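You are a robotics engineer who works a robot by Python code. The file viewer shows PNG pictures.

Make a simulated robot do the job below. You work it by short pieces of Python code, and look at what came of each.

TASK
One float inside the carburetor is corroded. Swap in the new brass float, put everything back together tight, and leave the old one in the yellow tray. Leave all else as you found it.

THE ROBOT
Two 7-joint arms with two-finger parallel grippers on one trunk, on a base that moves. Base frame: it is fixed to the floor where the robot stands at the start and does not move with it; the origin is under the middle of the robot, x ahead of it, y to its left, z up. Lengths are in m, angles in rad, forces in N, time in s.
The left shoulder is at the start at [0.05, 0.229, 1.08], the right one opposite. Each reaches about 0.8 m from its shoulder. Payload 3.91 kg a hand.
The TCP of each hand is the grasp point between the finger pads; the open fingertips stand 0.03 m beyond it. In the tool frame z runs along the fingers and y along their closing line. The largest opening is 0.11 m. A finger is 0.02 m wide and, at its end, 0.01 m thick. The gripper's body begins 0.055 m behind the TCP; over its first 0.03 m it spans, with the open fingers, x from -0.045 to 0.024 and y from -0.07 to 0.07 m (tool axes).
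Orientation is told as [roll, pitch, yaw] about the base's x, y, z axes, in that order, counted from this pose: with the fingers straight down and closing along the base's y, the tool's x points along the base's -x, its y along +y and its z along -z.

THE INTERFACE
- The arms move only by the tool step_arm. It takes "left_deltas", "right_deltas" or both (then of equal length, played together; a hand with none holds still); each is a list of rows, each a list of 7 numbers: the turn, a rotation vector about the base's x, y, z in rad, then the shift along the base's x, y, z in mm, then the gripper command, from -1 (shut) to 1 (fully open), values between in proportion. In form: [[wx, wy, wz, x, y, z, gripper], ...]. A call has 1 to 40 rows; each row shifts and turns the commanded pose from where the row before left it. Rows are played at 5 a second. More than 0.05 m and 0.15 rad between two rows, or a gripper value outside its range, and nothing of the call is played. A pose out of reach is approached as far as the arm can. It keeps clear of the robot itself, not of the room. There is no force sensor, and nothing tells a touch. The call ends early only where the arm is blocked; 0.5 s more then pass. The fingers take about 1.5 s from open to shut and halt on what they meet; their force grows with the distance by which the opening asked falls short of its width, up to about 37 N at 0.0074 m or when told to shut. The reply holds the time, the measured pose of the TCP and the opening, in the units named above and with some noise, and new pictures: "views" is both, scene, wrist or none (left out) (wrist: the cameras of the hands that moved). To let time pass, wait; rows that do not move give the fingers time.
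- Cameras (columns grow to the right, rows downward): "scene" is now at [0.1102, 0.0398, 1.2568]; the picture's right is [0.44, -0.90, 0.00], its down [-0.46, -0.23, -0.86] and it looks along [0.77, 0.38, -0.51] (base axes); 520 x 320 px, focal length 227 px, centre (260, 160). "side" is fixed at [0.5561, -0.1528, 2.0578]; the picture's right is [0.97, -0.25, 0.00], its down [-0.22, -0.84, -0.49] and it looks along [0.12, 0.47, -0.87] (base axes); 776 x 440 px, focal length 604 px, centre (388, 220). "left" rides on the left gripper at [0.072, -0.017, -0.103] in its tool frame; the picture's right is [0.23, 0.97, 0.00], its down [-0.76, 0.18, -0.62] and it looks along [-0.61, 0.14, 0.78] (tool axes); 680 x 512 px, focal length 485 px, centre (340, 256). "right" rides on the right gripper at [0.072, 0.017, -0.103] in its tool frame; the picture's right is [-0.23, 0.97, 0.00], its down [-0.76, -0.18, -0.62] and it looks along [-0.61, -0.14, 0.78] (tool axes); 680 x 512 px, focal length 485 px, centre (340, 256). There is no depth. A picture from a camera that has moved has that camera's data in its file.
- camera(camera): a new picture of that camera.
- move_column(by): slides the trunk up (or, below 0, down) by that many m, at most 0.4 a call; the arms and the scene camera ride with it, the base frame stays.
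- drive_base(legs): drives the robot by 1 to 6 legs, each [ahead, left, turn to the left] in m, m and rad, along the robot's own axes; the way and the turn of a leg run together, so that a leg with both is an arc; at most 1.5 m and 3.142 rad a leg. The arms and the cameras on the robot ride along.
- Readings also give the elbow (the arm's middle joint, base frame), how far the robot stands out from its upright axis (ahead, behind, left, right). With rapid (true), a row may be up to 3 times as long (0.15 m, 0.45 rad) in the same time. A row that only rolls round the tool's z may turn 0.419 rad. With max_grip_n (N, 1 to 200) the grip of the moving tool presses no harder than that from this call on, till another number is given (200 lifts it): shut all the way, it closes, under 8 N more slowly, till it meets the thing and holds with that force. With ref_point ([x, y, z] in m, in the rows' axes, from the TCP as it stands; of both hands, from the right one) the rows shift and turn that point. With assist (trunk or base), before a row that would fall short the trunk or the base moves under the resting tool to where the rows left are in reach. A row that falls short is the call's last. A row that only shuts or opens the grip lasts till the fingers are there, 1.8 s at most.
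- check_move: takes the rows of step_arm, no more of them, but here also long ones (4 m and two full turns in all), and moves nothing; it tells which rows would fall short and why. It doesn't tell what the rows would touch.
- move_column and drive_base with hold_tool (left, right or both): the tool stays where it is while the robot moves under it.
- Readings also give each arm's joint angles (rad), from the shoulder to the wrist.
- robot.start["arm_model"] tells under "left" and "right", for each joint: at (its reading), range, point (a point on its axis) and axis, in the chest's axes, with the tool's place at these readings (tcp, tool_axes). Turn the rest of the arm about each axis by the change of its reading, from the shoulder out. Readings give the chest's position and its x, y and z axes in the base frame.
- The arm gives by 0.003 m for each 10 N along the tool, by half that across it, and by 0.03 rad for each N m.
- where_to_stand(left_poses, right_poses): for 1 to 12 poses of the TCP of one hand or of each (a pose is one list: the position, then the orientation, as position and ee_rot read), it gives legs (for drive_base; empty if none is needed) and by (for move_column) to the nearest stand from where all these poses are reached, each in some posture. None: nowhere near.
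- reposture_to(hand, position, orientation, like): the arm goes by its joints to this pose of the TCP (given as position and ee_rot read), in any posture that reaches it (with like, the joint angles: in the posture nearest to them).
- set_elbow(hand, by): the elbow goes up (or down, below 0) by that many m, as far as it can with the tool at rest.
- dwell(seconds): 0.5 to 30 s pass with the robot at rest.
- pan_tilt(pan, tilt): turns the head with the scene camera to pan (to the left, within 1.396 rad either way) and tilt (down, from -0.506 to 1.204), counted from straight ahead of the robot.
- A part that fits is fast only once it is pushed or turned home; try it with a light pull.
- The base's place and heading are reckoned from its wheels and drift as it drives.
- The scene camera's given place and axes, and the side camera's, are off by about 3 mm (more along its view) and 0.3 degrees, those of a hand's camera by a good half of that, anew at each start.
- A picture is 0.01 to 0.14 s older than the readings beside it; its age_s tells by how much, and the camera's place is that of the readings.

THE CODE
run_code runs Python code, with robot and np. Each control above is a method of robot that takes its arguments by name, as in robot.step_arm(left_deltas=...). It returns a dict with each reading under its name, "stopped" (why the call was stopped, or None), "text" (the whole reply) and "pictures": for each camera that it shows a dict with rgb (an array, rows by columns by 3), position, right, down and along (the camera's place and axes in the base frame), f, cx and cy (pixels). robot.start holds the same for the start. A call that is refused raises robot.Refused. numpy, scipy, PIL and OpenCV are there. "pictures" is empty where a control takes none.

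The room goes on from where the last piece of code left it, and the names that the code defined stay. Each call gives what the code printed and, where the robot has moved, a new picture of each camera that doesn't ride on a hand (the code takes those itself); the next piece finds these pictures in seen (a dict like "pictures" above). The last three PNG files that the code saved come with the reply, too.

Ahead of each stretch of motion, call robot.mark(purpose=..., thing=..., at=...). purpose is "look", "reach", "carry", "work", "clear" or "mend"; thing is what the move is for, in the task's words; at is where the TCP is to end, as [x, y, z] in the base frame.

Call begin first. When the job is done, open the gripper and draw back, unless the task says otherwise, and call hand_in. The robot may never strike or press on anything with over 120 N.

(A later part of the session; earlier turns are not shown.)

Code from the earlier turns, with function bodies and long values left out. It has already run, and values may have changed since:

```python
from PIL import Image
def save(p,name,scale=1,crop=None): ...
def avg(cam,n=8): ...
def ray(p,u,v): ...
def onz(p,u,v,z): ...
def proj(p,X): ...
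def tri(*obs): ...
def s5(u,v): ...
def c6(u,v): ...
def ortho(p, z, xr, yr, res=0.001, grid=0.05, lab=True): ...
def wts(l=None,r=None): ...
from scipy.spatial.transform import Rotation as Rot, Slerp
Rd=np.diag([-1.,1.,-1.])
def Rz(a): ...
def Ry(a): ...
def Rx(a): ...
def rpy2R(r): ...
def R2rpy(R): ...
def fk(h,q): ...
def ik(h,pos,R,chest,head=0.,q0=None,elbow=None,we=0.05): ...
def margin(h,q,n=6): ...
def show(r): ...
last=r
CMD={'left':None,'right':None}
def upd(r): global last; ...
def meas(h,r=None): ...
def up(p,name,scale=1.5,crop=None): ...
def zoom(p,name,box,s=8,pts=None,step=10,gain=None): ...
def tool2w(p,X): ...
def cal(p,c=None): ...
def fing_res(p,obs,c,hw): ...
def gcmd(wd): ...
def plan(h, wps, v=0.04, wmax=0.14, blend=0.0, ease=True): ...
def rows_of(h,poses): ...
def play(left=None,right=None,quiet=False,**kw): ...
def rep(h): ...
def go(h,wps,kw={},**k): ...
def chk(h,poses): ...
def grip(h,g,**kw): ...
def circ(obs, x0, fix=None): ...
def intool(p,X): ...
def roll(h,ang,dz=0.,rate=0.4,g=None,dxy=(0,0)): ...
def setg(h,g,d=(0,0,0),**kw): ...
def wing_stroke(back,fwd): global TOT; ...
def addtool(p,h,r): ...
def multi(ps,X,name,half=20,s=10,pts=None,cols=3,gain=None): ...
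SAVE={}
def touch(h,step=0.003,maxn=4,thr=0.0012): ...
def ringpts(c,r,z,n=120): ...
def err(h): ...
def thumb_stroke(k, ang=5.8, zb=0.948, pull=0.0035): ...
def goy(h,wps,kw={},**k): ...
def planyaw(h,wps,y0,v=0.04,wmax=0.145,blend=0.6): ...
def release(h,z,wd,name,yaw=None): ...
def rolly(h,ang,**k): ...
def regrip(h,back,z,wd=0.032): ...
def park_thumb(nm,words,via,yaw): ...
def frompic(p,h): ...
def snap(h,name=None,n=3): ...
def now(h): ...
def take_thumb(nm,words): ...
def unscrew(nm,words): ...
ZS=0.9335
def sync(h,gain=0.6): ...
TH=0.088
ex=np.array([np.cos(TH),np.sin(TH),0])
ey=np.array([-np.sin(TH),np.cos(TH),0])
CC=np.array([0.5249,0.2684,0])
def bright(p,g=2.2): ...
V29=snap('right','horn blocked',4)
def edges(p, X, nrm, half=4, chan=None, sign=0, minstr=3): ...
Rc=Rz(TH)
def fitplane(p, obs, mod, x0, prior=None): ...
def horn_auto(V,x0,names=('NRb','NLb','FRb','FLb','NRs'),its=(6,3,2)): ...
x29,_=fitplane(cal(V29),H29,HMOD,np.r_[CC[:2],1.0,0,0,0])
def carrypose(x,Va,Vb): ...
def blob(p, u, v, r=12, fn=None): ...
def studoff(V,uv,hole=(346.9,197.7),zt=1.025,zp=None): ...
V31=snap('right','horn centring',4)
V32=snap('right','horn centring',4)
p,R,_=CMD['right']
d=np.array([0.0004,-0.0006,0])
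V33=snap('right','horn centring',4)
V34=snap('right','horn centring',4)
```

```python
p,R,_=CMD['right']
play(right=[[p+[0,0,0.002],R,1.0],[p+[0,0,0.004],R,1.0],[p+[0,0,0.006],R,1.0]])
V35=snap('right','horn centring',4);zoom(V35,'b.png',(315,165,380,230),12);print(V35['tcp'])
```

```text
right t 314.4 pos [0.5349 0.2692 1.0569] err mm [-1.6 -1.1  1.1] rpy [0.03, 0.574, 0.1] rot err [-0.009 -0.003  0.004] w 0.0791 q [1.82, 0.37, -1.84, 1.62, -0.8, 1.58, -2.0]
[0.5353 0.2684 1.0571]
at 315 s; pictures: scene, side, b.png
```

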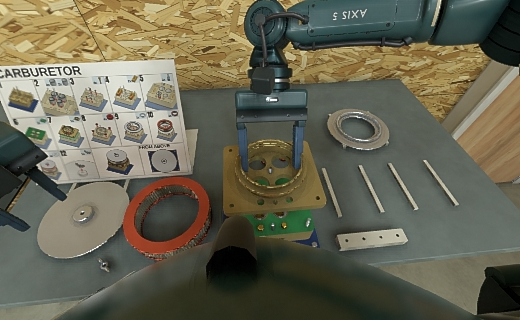

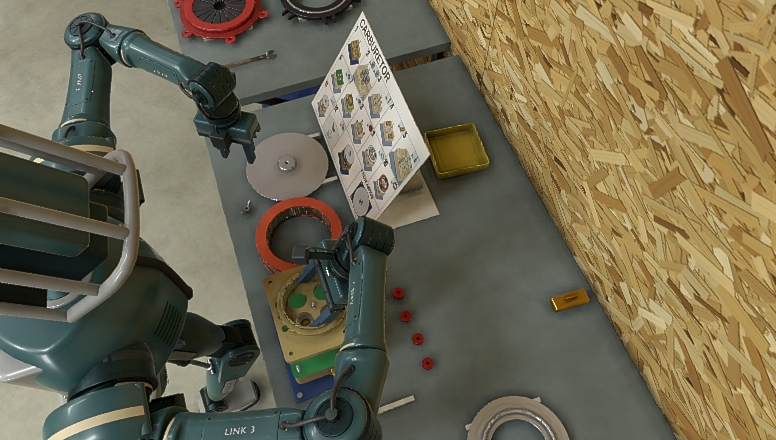

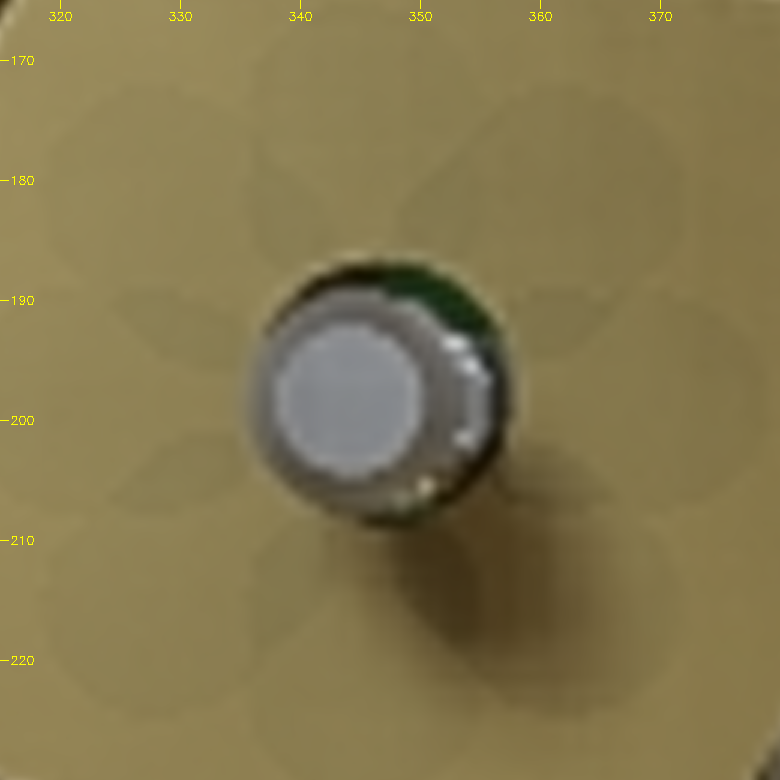

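```python
p=CMD['right'][0].copy()
go('right',[(p+[0,0,0.012],None,None,0.005)])
assert last['right_position'][2]>1.066
go('right',[(p+[0,0,0.04],None,None,0.008)])
V36=snap('right','horn off stud',4);print(V36['tcp']);zoom(V36,'a.png',(60,20,500,340),3,step=20)
x,e,obs=horn_auto(V36,carrypose(x29,V29,V36));print(x,e,intool(V36,x[:3]))
off=V36['tcp']-x[:3];print(off)
HP=np.array([0.608,0.041])+off[:2];HZ=0.829+0.0125+off[2];print(HP,HZ)
path=plan('right',[((p[0]+0.004,p[1]-0.012,1.108),None,None,0.012),((0.605,0.07,1.10),None),((*HP,1.03),None),((*HP,HZ+0.018),None),((*HP,HZ-0.002),None,None,0.006)],v=0.026,blend=0.9)
print(len(path),chk('right',path))
```

```text
right t 318.4 pos [0.5344 0.2703 1.0686] err mm [-2.1  0.   0.8] rpy [0.03, 0.572, 0.097] rot err [-0.009 -0.005  0.001] w 0.0791 q [1.84, 0.37, -1.83, 1.62, -0.79, 1.6, -1.99]
right t 320.2 pos [0.5356 0.2708 1.0968] err mm [-0.9  0.5  1. ] rpy [0.031, 0.573, 0.098] rot err [-0.008 -0.004  0.001] w 0.0791 q [1.88, 0.37, -1.79, 1.6, -0.75, 1.66, -1.97]
[0.5351 0.2707 1.0964]
[ 0.5243  0.2699  1.0521 -0.0328 -0.0359 -0.0007] 0.22 [-0.0149 -0.0011  0.0431]
[0.0108 0.0008 0.0443]
[0.6188 0.0418] 0.8857948097043764
22 every row is in reach
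at 323 s; pictures: scene, side, a.png
```

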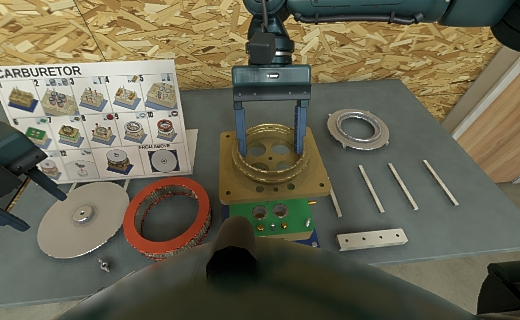

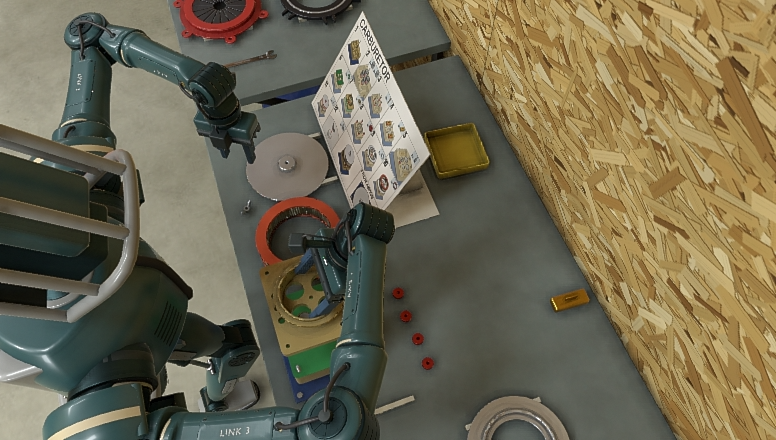

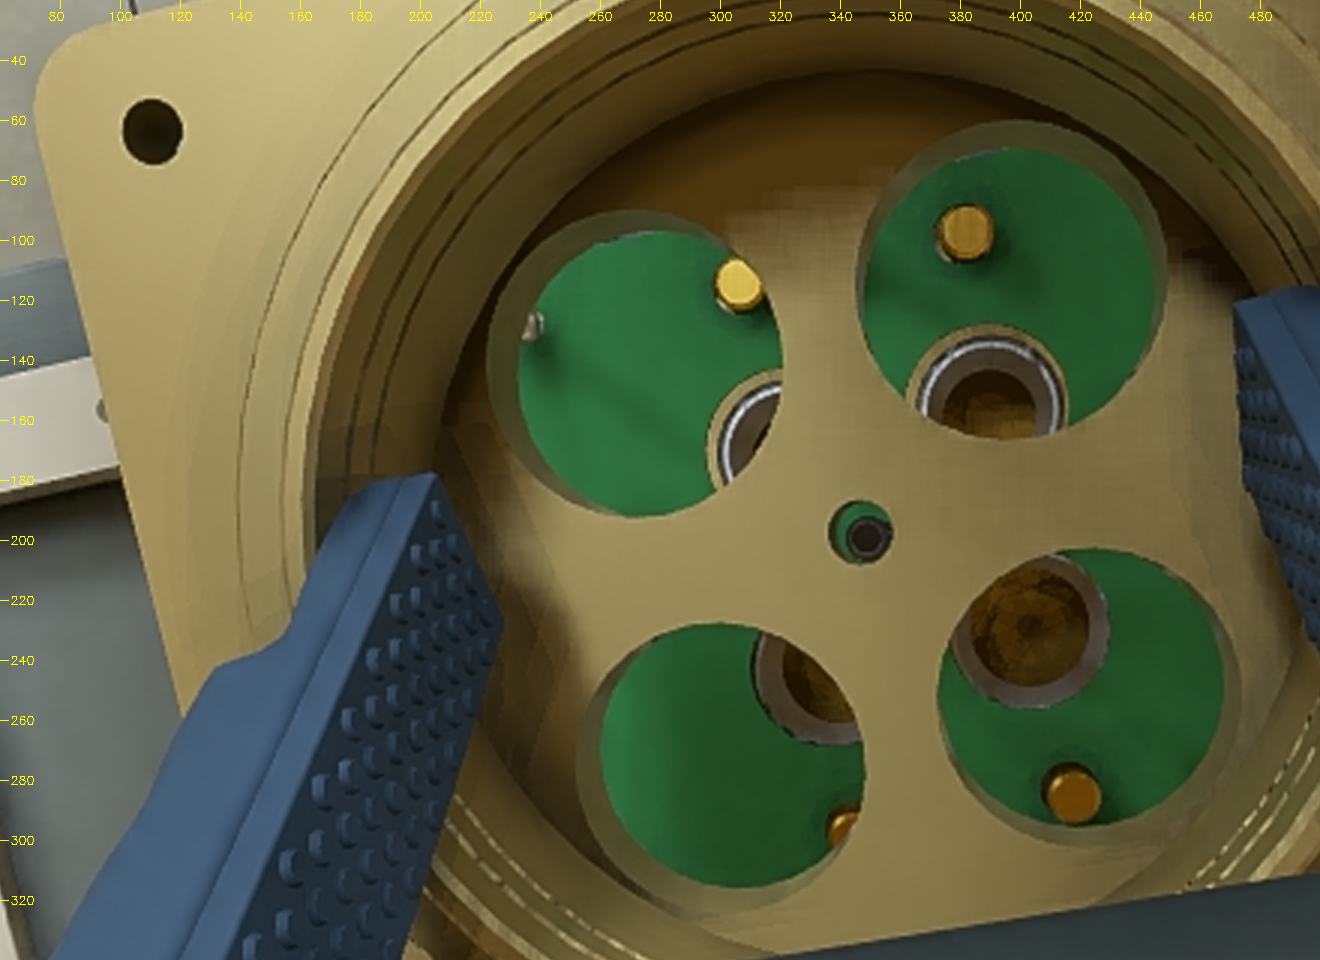

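```python
robot.mark(purpose='carry',thing='top cover (air horn)',at=[*HP,HZ])
play(right=path)
print(touch('right',maxn=3));rep('right')
V37=snap('right','horn down',3);save(V37,'a.png',1.5)
S6=avg('side',6);C8=avg('scene',6)
zoom(S6,'b.png',(255,260,395,410),7);zoom(C8,'c.png',(210,150,335,255),9)
```

```text
right t 328.0 pos [0.6173 0.0426 0.8859] err mm [-1.5  0.8  2.1] rpy [0.031, 0.573, 0.098] rot err [-0.008 -0.004  0.001] w 0.0791 q [1.53, 0.73, -2.01, 1.34, -1.16, 1.59, -2.62]
  down 1.3 z 0.8846 err 3.8
True
right t 328.6 pos [0.6175 0.0427 0.8846] err mm [-1.3  0.9  3.8] rpy [0.037, 0.567, 0.103] rot err [-0.003 -0.01   0.003] w 0.0791 q [1.53, 0.73, -2.01, 1.34, -1.16, 1.58, -2.63]
at 332 s; pictures: scene, side, a.png, b.png, c.png
```

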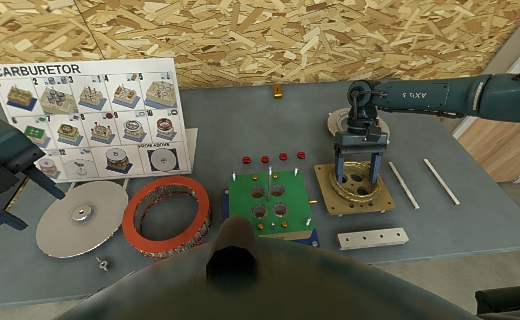

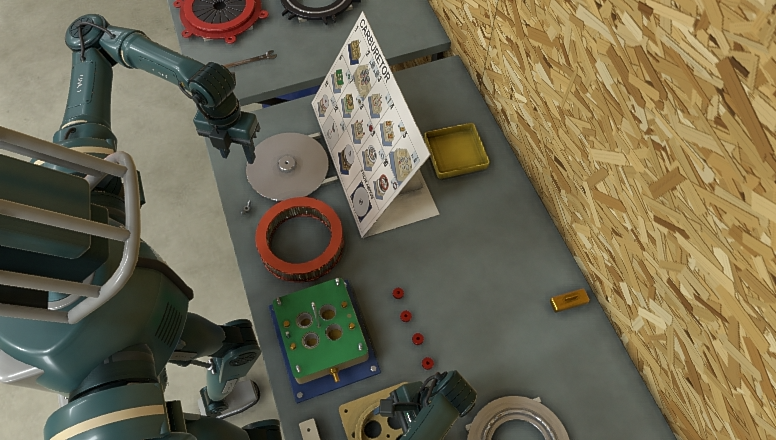

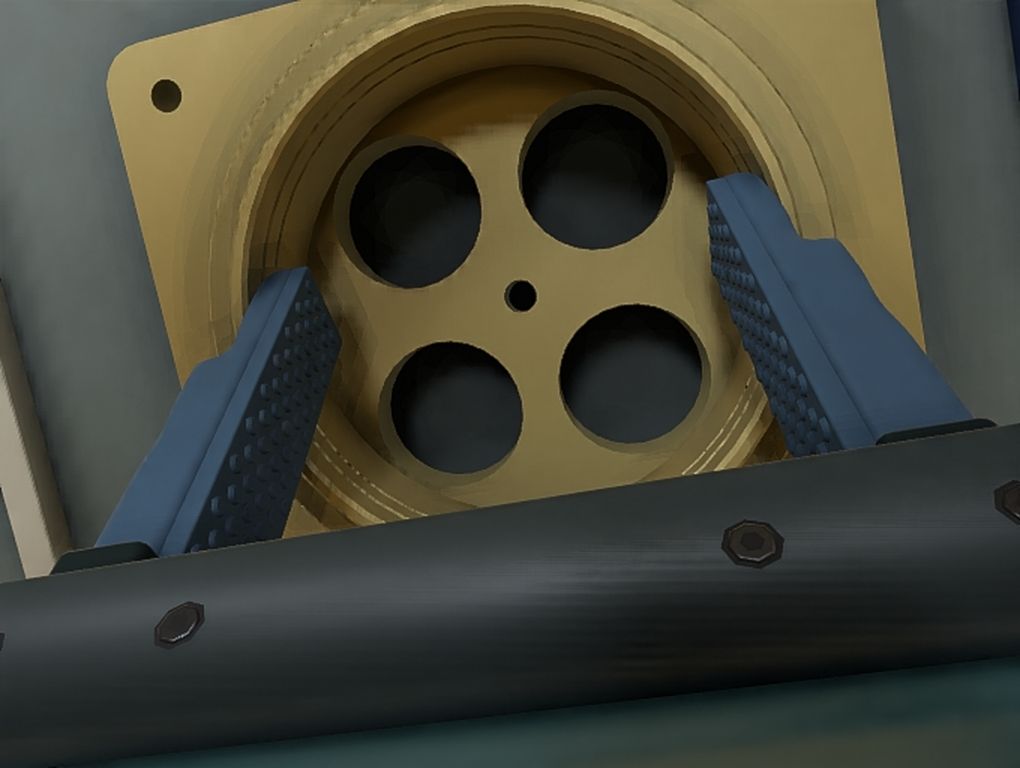

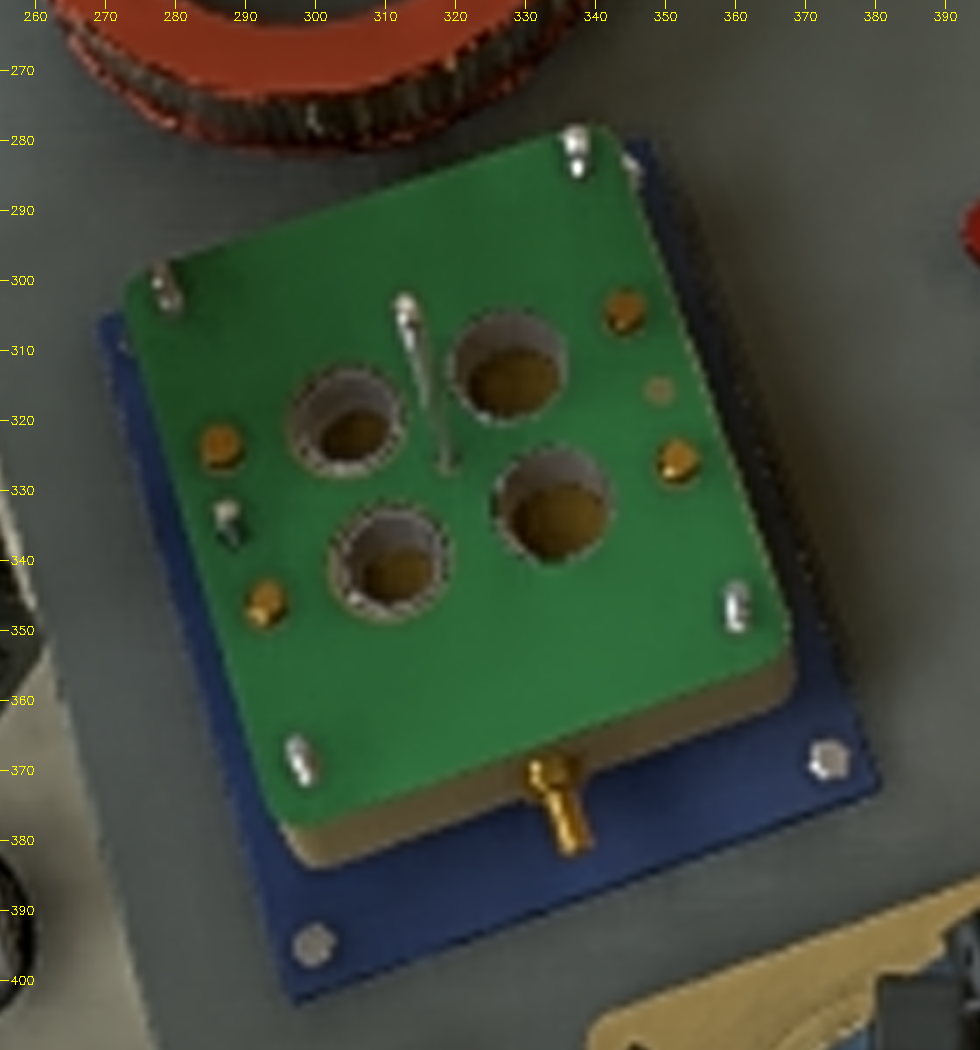

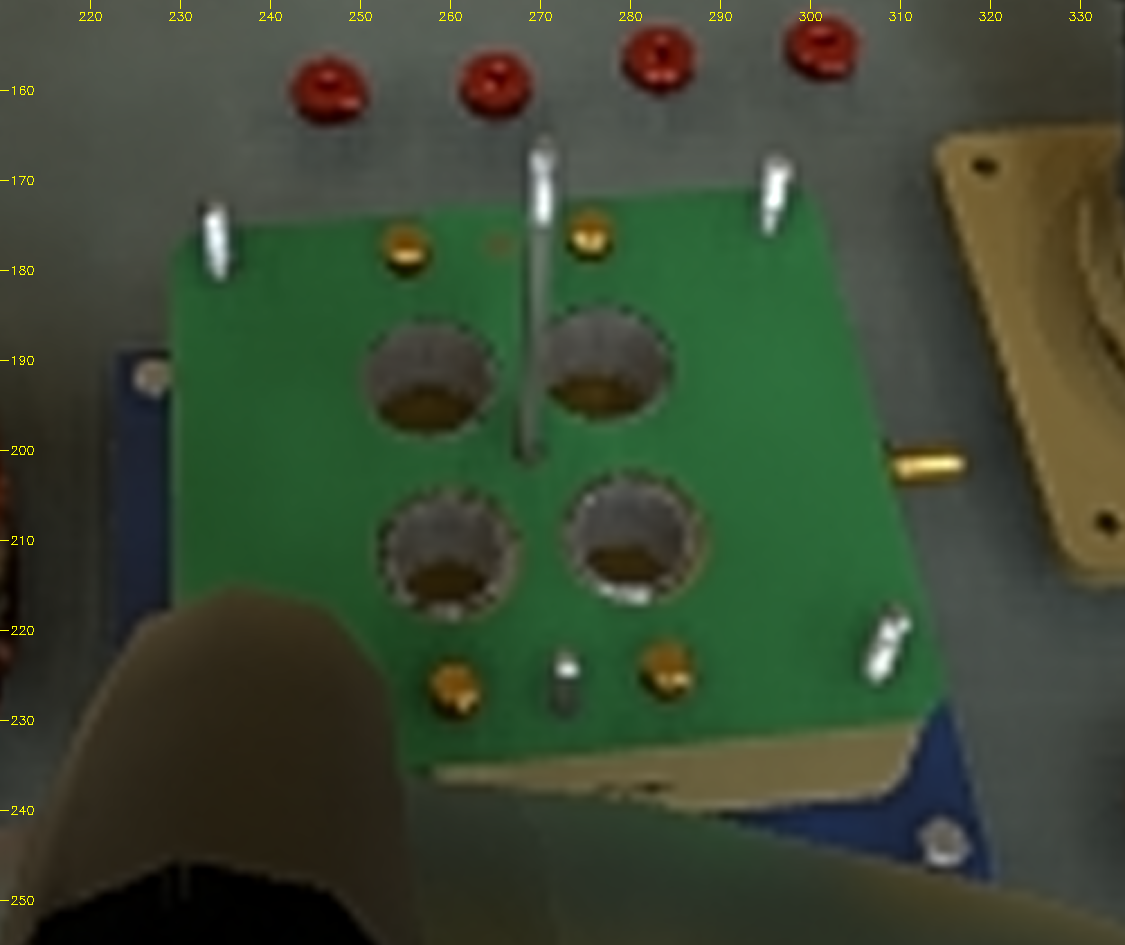

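```python
robot.mark(purpose='clear',thing='top cover (air horn)',at=[0.65,0.045,0.94])
p,R,_=CMD['right'];p=p+[0,0,0.002]
play(right=[[p,R,1.0],[p,R,gcmd(0.062)]])
V38=snap('right','horn released',4);SAVE['horn']=dict(p=p.copy(),R=R.copy(),pic=V38,m=meas('right'))
f3=R[:,2]
tg=np.radians(5);Rg=Rz(TH)@Rx(tg)@Rd;fg=Rg[:,2]
GG=CC-0.0235*ex-0.0625*ey+[0,0,0.9335]
robot.mark(purpose='reach',thing='green gasket',at=GG.tolist())
path=plan('right',[(p-0.05*f3,R,None,0.02),((0.60,0.10,1.02),Rz(TH)@Ry(0.3)@Rd,gcmd(0.054)),(GG-0.075*fg-0.01*ey,Rg),(GG-0.045*fg-0.003*ey,Rg,None,0.02)],v=0.04,blend=0.6)
print(chk('right',path+[[GG,Rg,0]]))
play(right=path)
G1=snap('right','gasket hover',5);save(G1,'a.png',2)
```

```text
right t 334.0 pos [0.6173 0.0419 0.8852] err mm [-1.5  0.1  2.4] rpy [0.027, 0.574, 0.096] rot err [-0.012 -0.004  0.002] w 0.0622 q [1.53, 0.73, -2.01, 1.34, -1.16, 1.59, -2.62]
every row is in reach
right t 336.9 pos [0.5069 0.1971 0.9814] err mm [-0.7 -0.1  3.1] rpy [0.077, -0.002, 0.085] rot err [-0.01  -0.003 -0.003] w 0.0543 q [1.83, 0.73, -1.94, 2.27, -1.54, 1.22, -1.64]
at 337 s; pictures: scene, side, a.png
```

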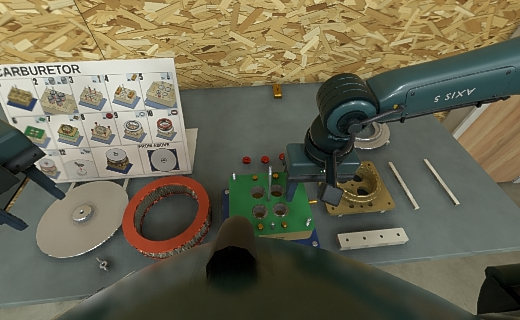

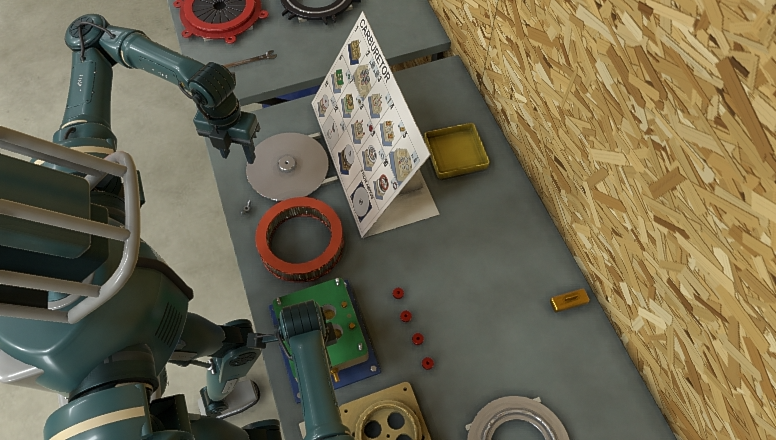

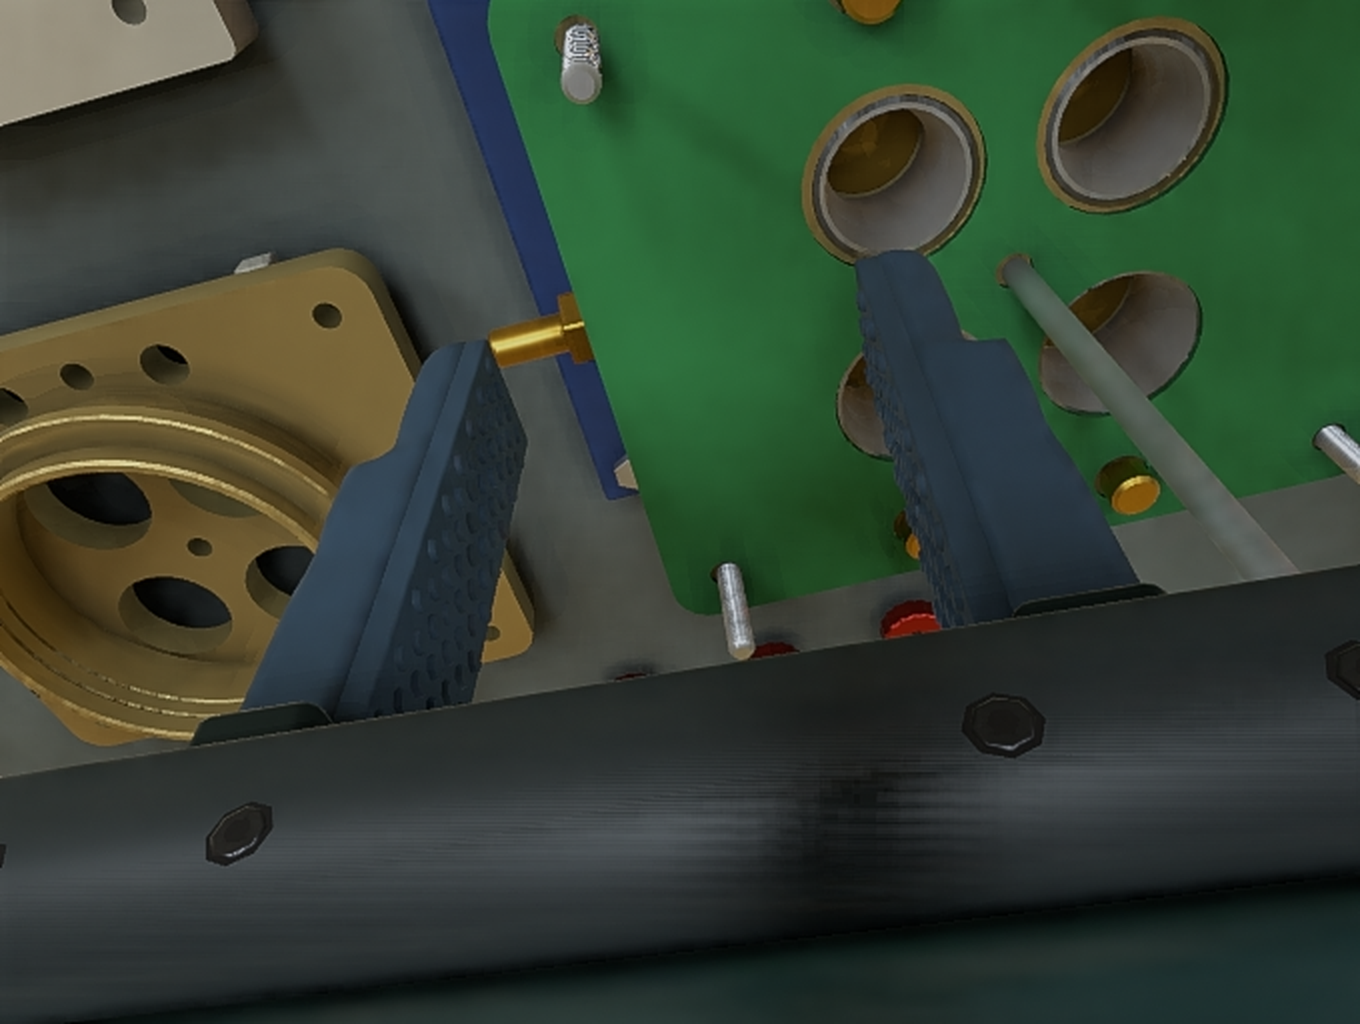

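```python
zoom(G1,'a.png',(390,30,510,150),9);zoom(G1,'b.png',(230,0,330,70),10);zoom(G1,'c.png',(505,0,625,120),9)
v=cal(G1)
print('FR stud foot',tri((v,363.5,288),(C8,295.2,175.8),(S6,360.6,349.3)))
print('ctr foot',tri((v,507.5,135.5),(C8,268.5,200.8),(S6,319,327)),G1['tcp'])
```

```text
FR stud foot (array([0.5935, 0.2017, 0.9034]), [0.0012, 0.002, 0.0014])
ctr foot (array([0.525 , 0.2676, 0.904 ]), [0.0006, 0.0005, 0.0003]) [0.5065 0.1961 0.9811]
at 337 s; pictures: a.png, b.png, c.png
```

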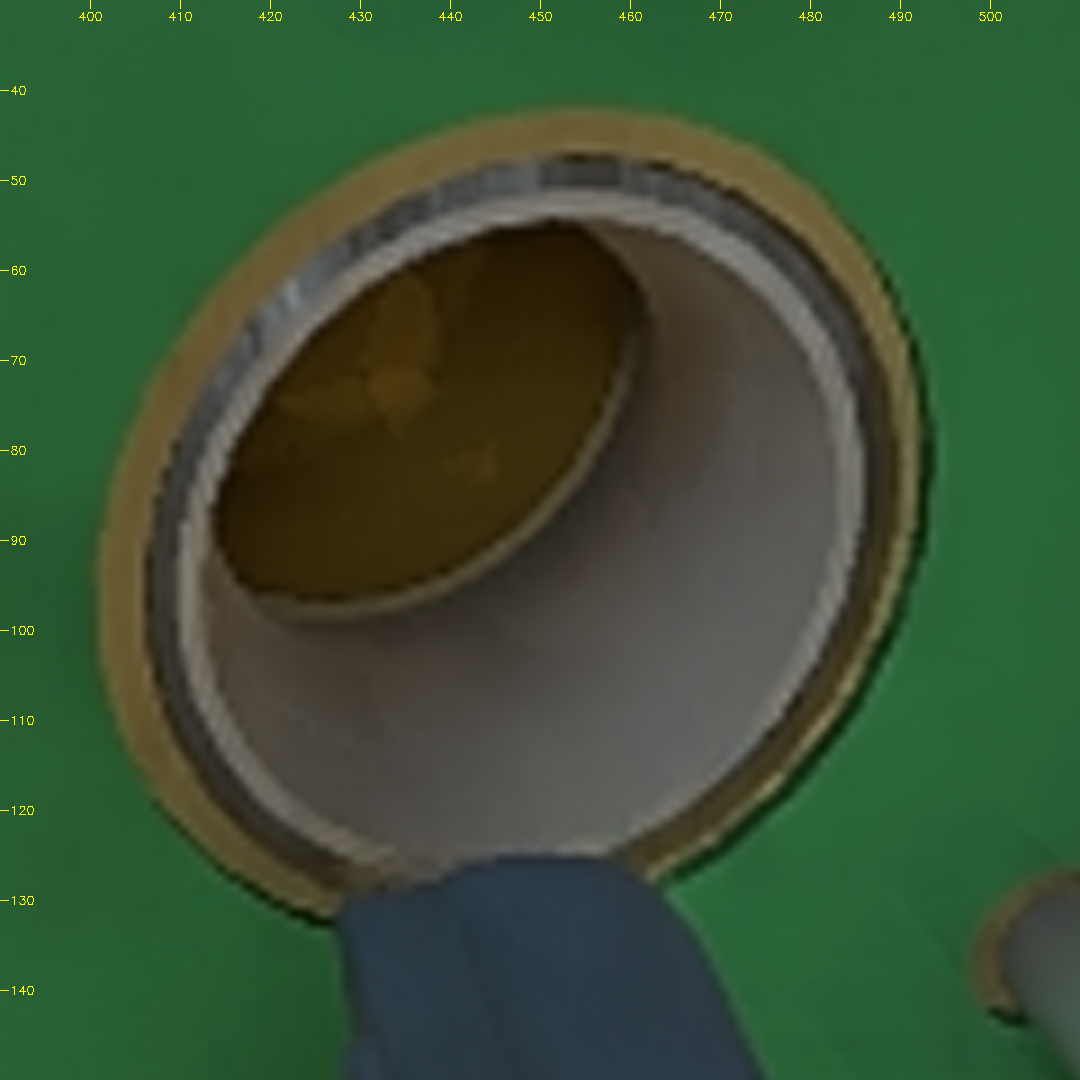

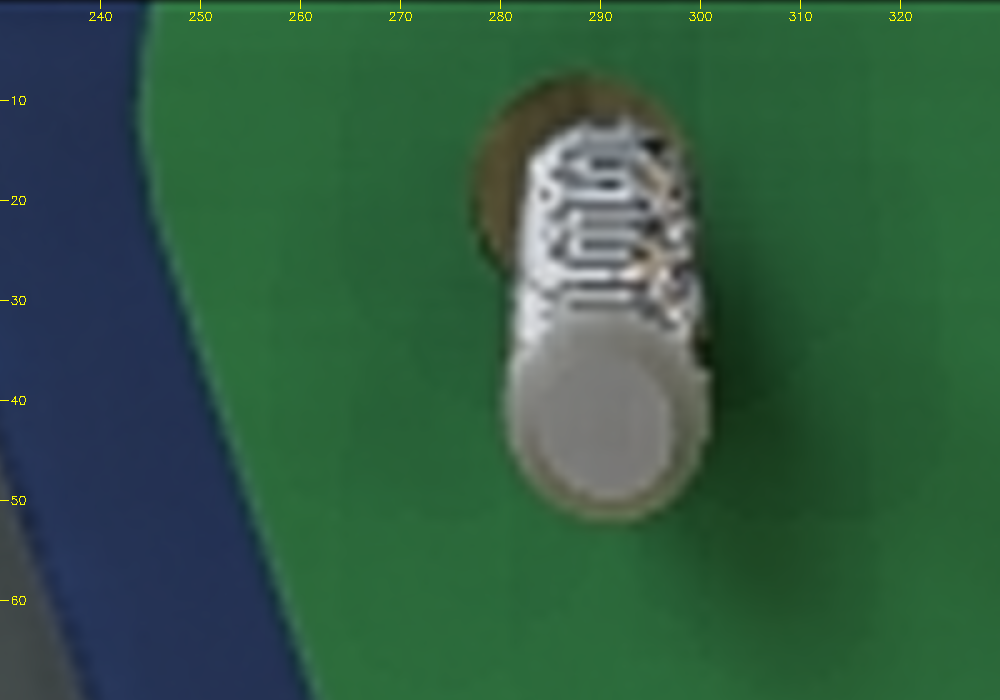

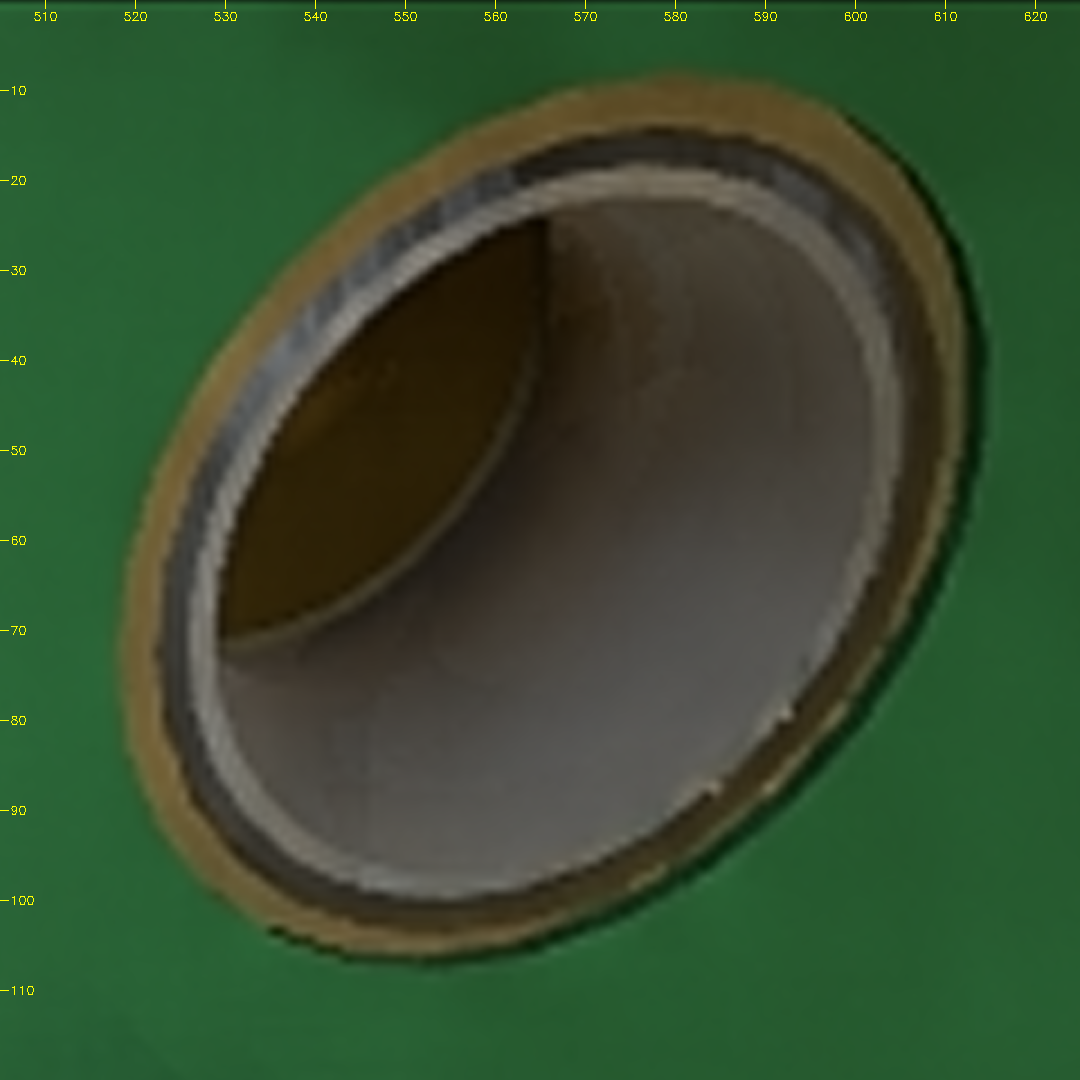

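```python
ZG=0.9052
v=cal(G1)
cg,e=circ([(v,[(400.7,94),(413,62.5),(454,41.5),(480,50),(494,80),(485,109),(470,125),(407,118),(427,133.2)])],(0.503,0.245,ZG,0.017),fix=[2]);print('gasket hole',cg,e,Rc.T@(cg[:3]-CC))
cb,e=circ([(v,[(406,94),(417,66),(455,47),(478,55),(490,81),(482,107),(411,116),(427,129.5)])],(0.503,0.245,ZG-0.0015,0.015),fix=[2]);print('bore',cb,e,Rc.T@(cb[:3]-CC))
ci,e=circ([(v,[(412.5,94),(424,68),(453,54.3),(475,62),(483,83),(417,113),(432,124.5)])],(0.503,0.245,ZG-0.002,0.013),fix=[2]);print('booster',ci,e,Rc.T@(ci[:3]-CC))
X=np.array([CC+a*ex-0.083*ey+[0,0,ZG] for a in np.linspace(-0.055,0.055,12)])
uv=edges(v,X,X-0.001*ey,8);Y=np.array([Rc.T@(onz(v,*q,ZG)-CC) for q in uv if np.isfinite(q[0])]);print(Y[:,:2]*1000)
print('NR stud',Rc.T@(onz(v,290.5,42.5,ZS)-CC),Rc.T@(onz(v,290.5,20,ZG-0.0015)-CC))
```

```text
gasket hole [0.5029 0.2428 0.9052 0.0174] 0.037 [-0.0242 -0.0235  0.9052]
bore [0.5037 0.2434 0.9037 0.0159] 0.114 [-0.0233 -0.0231  0.9037]
booster [0.504  0.2436 0.9032 0.0135] 0.102 [-0.023  -0.0229  0.9032]
[[ 24.9867 -86.2394]
 [ 34.9871 -86.3298]
 [ 44.9875 -86.4202]
 [ 54.9879 -86.5106]]
NR stud [-0.0614 -0.0727  0.9335] [-0.0612 -0.0729  0.9037]
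at 337 s; pictures: none, as the robot has not moved
```

```python
CMD['right'][1]=Rot.from_rotvec([-0.008,-0.003,-0.001]).as_matrix()@CMD['right'][1]
sync('right',0.8)
tg=np.radians(3);Rg=Rz(TH)@Rx(tg)@Rd;fg=Rg[:,2];WG=0.0514
GG=CC-0.0242*ex-0.0642*ey+[0,0,0.9323]
go('right',[(GG+[0,0,0.0065],Rg,gcmd(0.058),0.014)][:1],kw={'quiet':True}) if False else None
go('right',[(GG+[0,0,0.0065],Rg,gcmd(0.0508),0.014)])
GR=np.array([-1,1,0.0])
def hole_fit(V,c0,r,z,angs,half=5,chan=GR,sign=1):
    p=cal(V);c=np.array(c0[:2],float)
    for h in(half,2.5):
        d=np.c_[np.cos(angs+TH),np.sin(angs+TH),np.zeros(len(angs))];X=np.r_[c,z]+r*d
        uv=edges(p,X,X+0.001*d,h,chan=chan,sign=sign);uv=uv[np.isfinite(uv[:,0])]
        x,e=circ([(p,uv)],(*c,z,r),fix=[2,3]);c=x[:2]
    return x[:3],e,uv
def gstate(V):
    c,e,uv=hole_fit(V,cg,0.0174,ZG,np.radians(np.linspace(120,240,25)))
    tip=tool2w(V,[0,V['w']/2,0.03]);d=Rc.T@(tip-c)
    print('inner tip from bore centre mm',(d*1000).round(2),'fit',e,len(uv),'w',V['w'],'rpy',R2rpy(V['R']))
    return d,uv
G2=snap('right','gasket near',5);d,uv=gstate(G2)
zoom(G2,'a.png',(200,40,560,300),3.6,uv,step=20)
```

```text
right t 338.4 pos [0.5049 0.2028 0.9396] err mm [-1.5  0.5  0.8] rpy [0.052, 0.003, 0.086] rot err [-0.001  0.003 -0.002] w 0.0509 q [1.74, 0.67, -2.0, 2.24, -1.66, 1.18, -1.59]
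inner tip from bore centre mm [ -1.6  -14.09   6.24] fit 0.047 25 w 0.0509 rpy [0.0522 0.0026 0.0854]
at 338 s; pictures: scene, side, a.png
```

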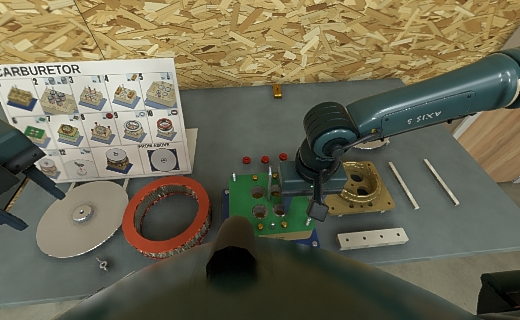

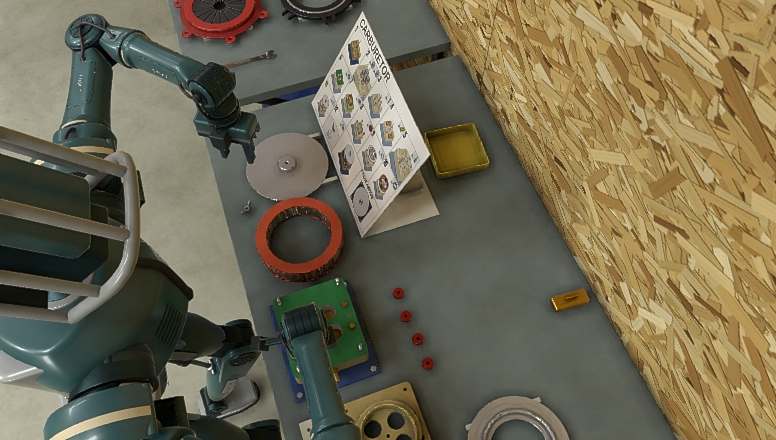

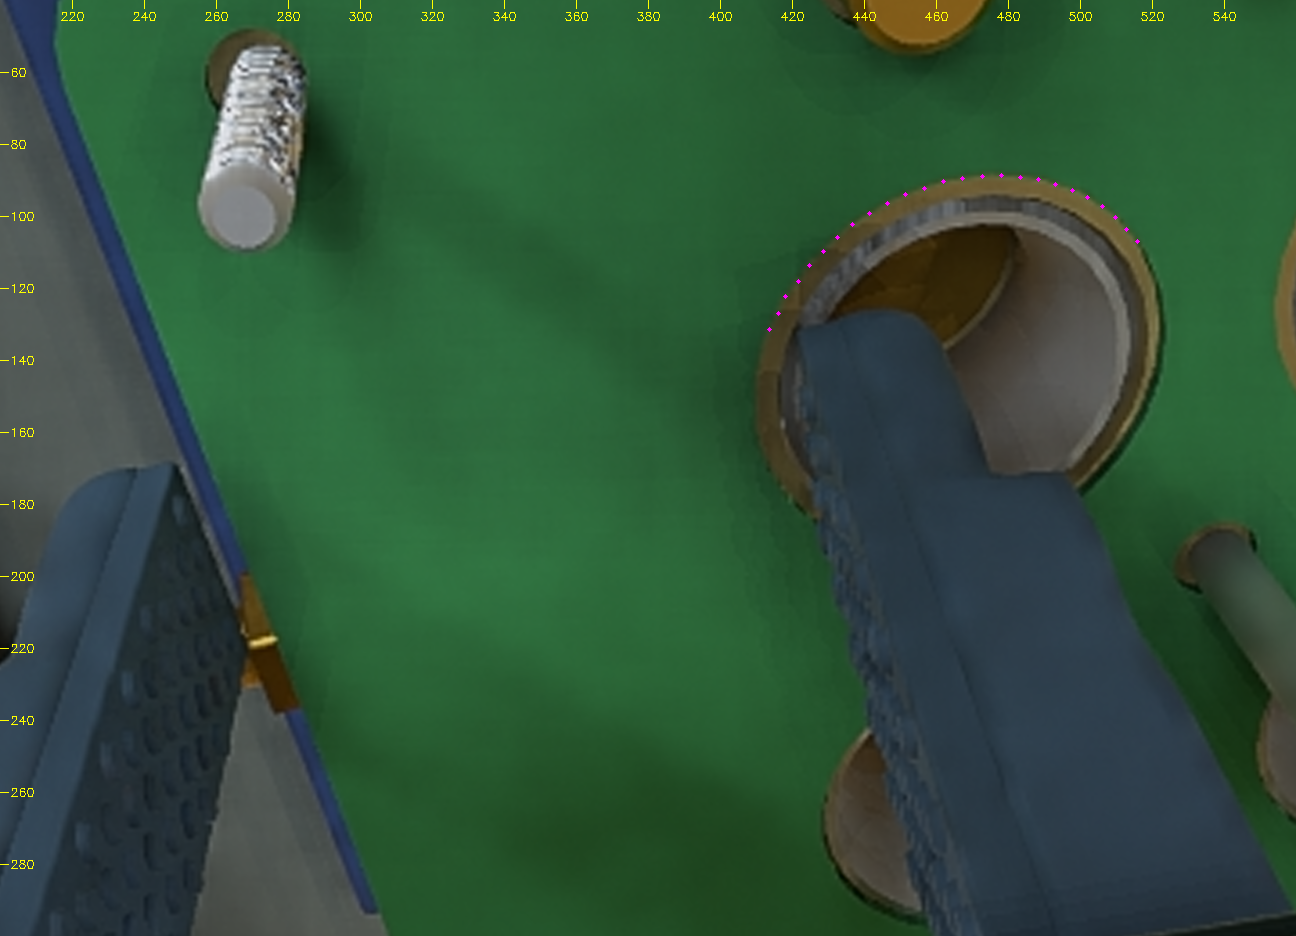

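```python
p,R,_=CMD['right'];g=gcmd(0.052)
d=Rc@np.array([0.0014,0.0004,0])
play(right=[[p+d*0.5,R,g],[p+d+[0,0,-0.001],R,g],[p+d+[0,0,-0.002],R,g],[p+d+[0,0,-0.004],R,g],[p+d+[0,0,-0.0065],R,g],[p+d+[0,0,-0.0088],R,g]])
G3=snap('right','gasket landed',5);d,uv=gstate(G3)
Image.fromarray(np.hstack([zoom(G3,None,(225,150,305,250),8),zoom(G3,None,(395,95,475,195),8)])).save('a.png');print(G3['tcp'])
```

```text
right t 339.8 pos [0.5074 0.2043 0.9336] err mm [-0.4  1.5  3.6] rpy [0.057, 0.001, 0.087] rot err [ 0.005  0.001 -0.001] w 0.0516 q [1.72, 0.66, -2.0, 2.22, -1.68, 1.18, -1.59]
inner tip from bore centre mm [  1.46 -11.99  -0.86] fit 0.059 25 w 0.0516 rpy [0.0561 0.001  0.0881]
[0.5075 0.2045 0.9329]
at 340 s; pictures: scene, side, a.png
```

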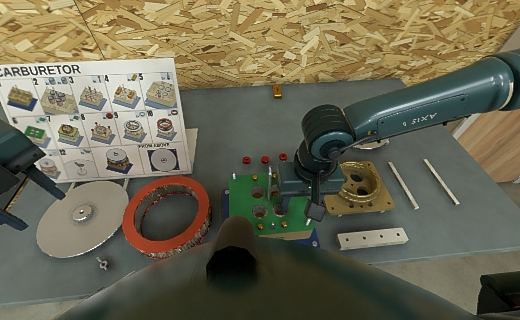

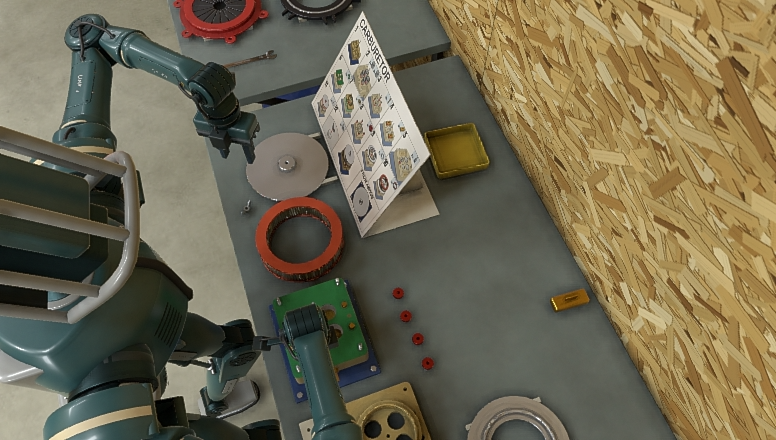

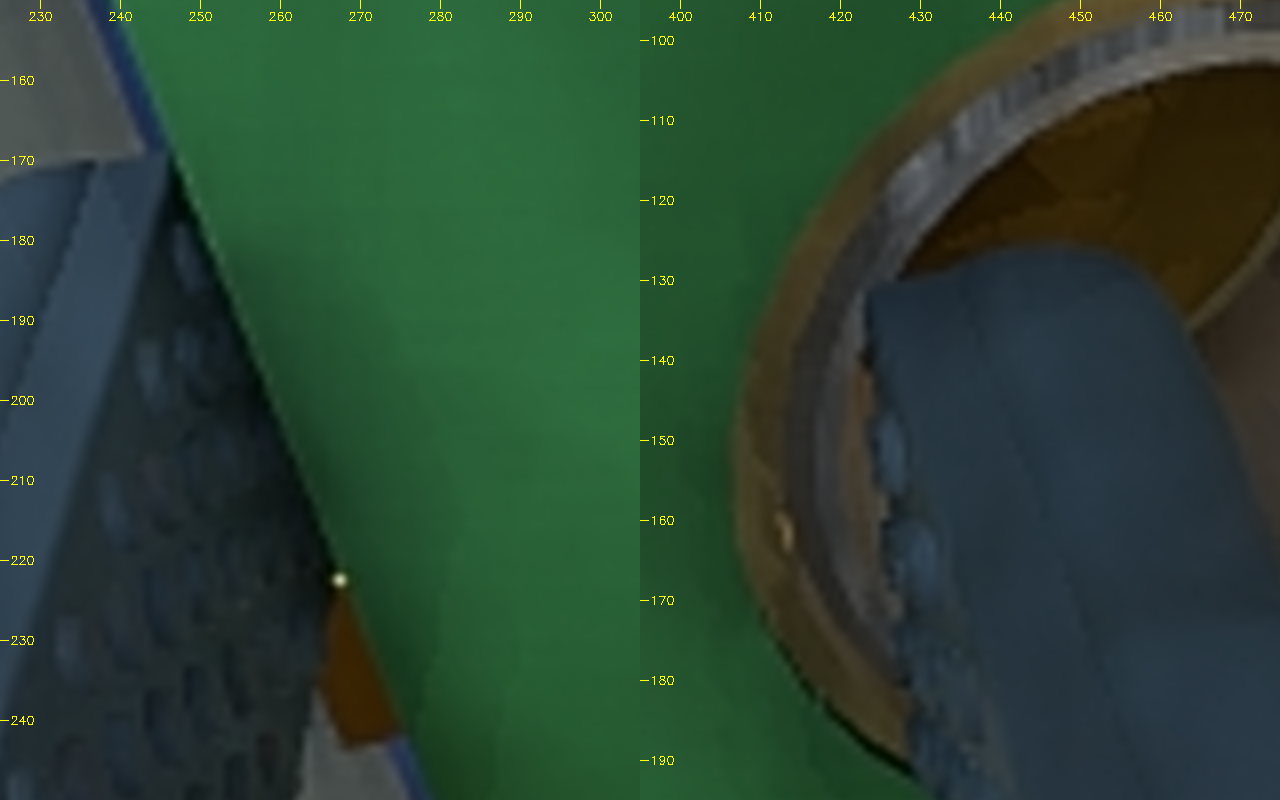

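```python
p,R,g=CMD['right']
d=Rc@np.array([-0.0013,-0.0017,0.0014])
play(right=[[p+d*[0.5,0.5,1],R,g],[p+d,R,g]])
G4=snap('right','gasket slid',5);d,uv=gstate(G4)
Image.fromarray(np.hstack([zoom(G4,None,(225,150,305,250),8),zoom(G4,None,(395,95,475,195),8)])).save('a.png');print(G4['tcp'])
```

```text
right t 340.3 pos [0.5073 0.2038 0.9334] err mm [0.7 2.8 2. ] rpy [0.06, -0.001, 0.086] rot err [ 0.008 -0.    -0.002] w 0.0521 q [1.72, 0.66, -2.0, 2.22, -1.69, 1.17, -1.59]
inner tip from bore centre mm [  1.09 -12.14   0.09] fit 0.048 25 w 0.0521 rpy [ 0.0594 -0.0014  0.0872]
[0.5075 0.203  0.9337]
at 340 s; pictures: scene, side, a.png
```

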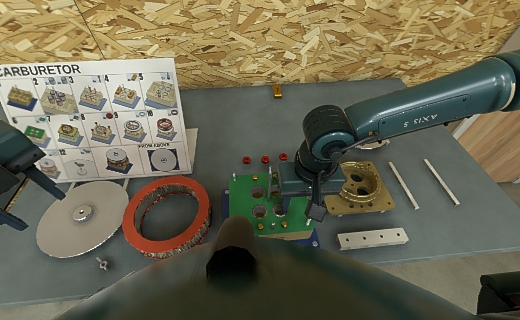

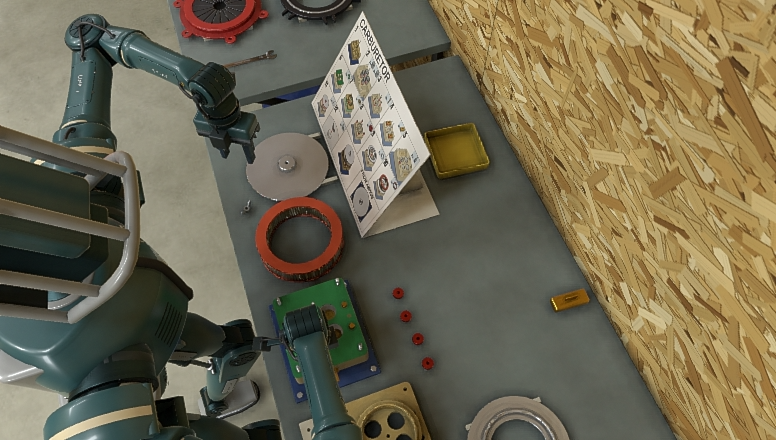

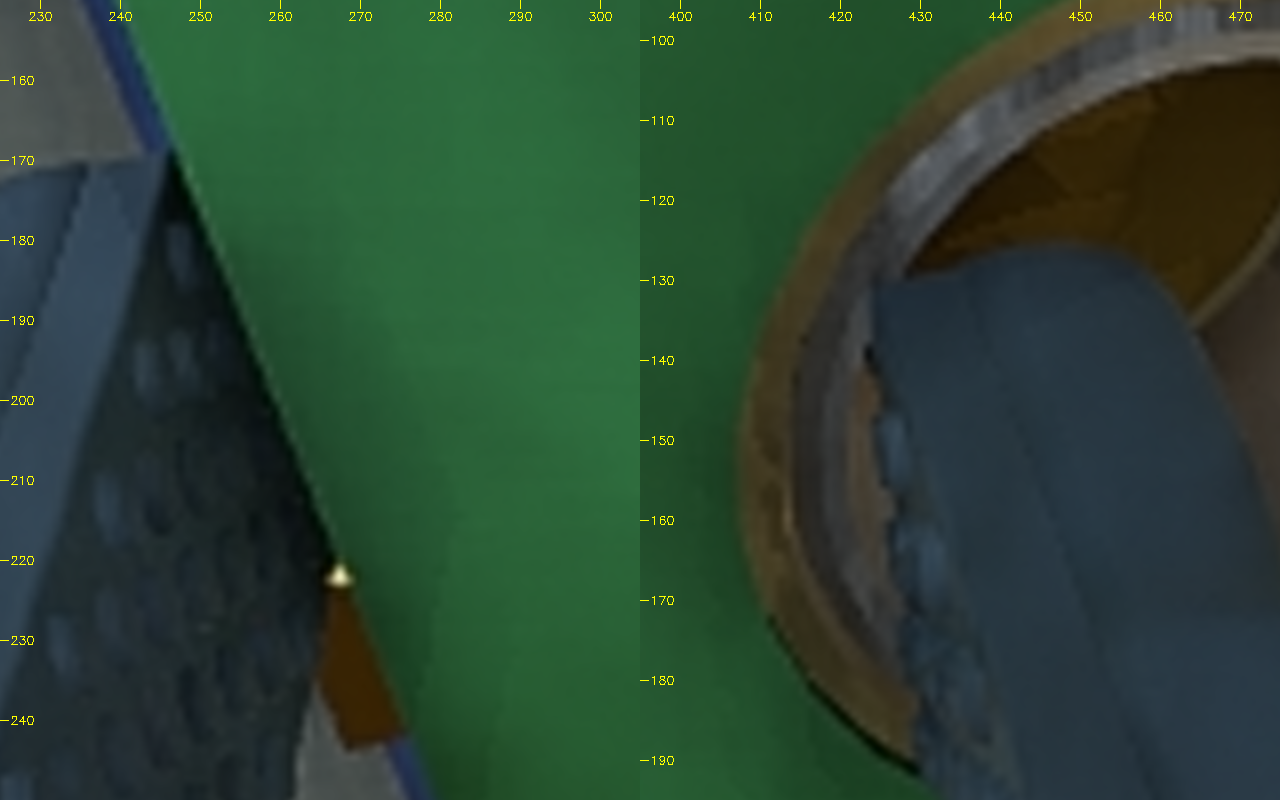

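```python
play(right=setg('right',CMD['right'][2],(0,0,0.0011)))
G5=snap('right','gasket slid',5);d,uv=gstate(G5)
Image.fromarray(np.hstack([zoom(G5,None,(225,150,305,250),8),zoom(G5,None,(395,95,475,195),8)])).save('a.png');print(G5['tcp'])
```

```text
right t 340.7 pos [0.5073 0.2032 0.9325] err mm [0.7 2.2 0. ] rpy [0.06, -0.001, 0.085] rot err [ 0.008 -0.    -0.003] w 0.0521 q [1.72, 0.67, -2.0, 2.22, -1.69, 1.17, -1.59]
inner tip from bore centre mm [  0.83 -12.72   0.04] fit 0.04 25 w 0.0521 rpy [ 0.0582 -0.0011  0.0863]
[0.5073 0.2024 0.9337]
at 341 s; pictures: scene, side, a.png
```

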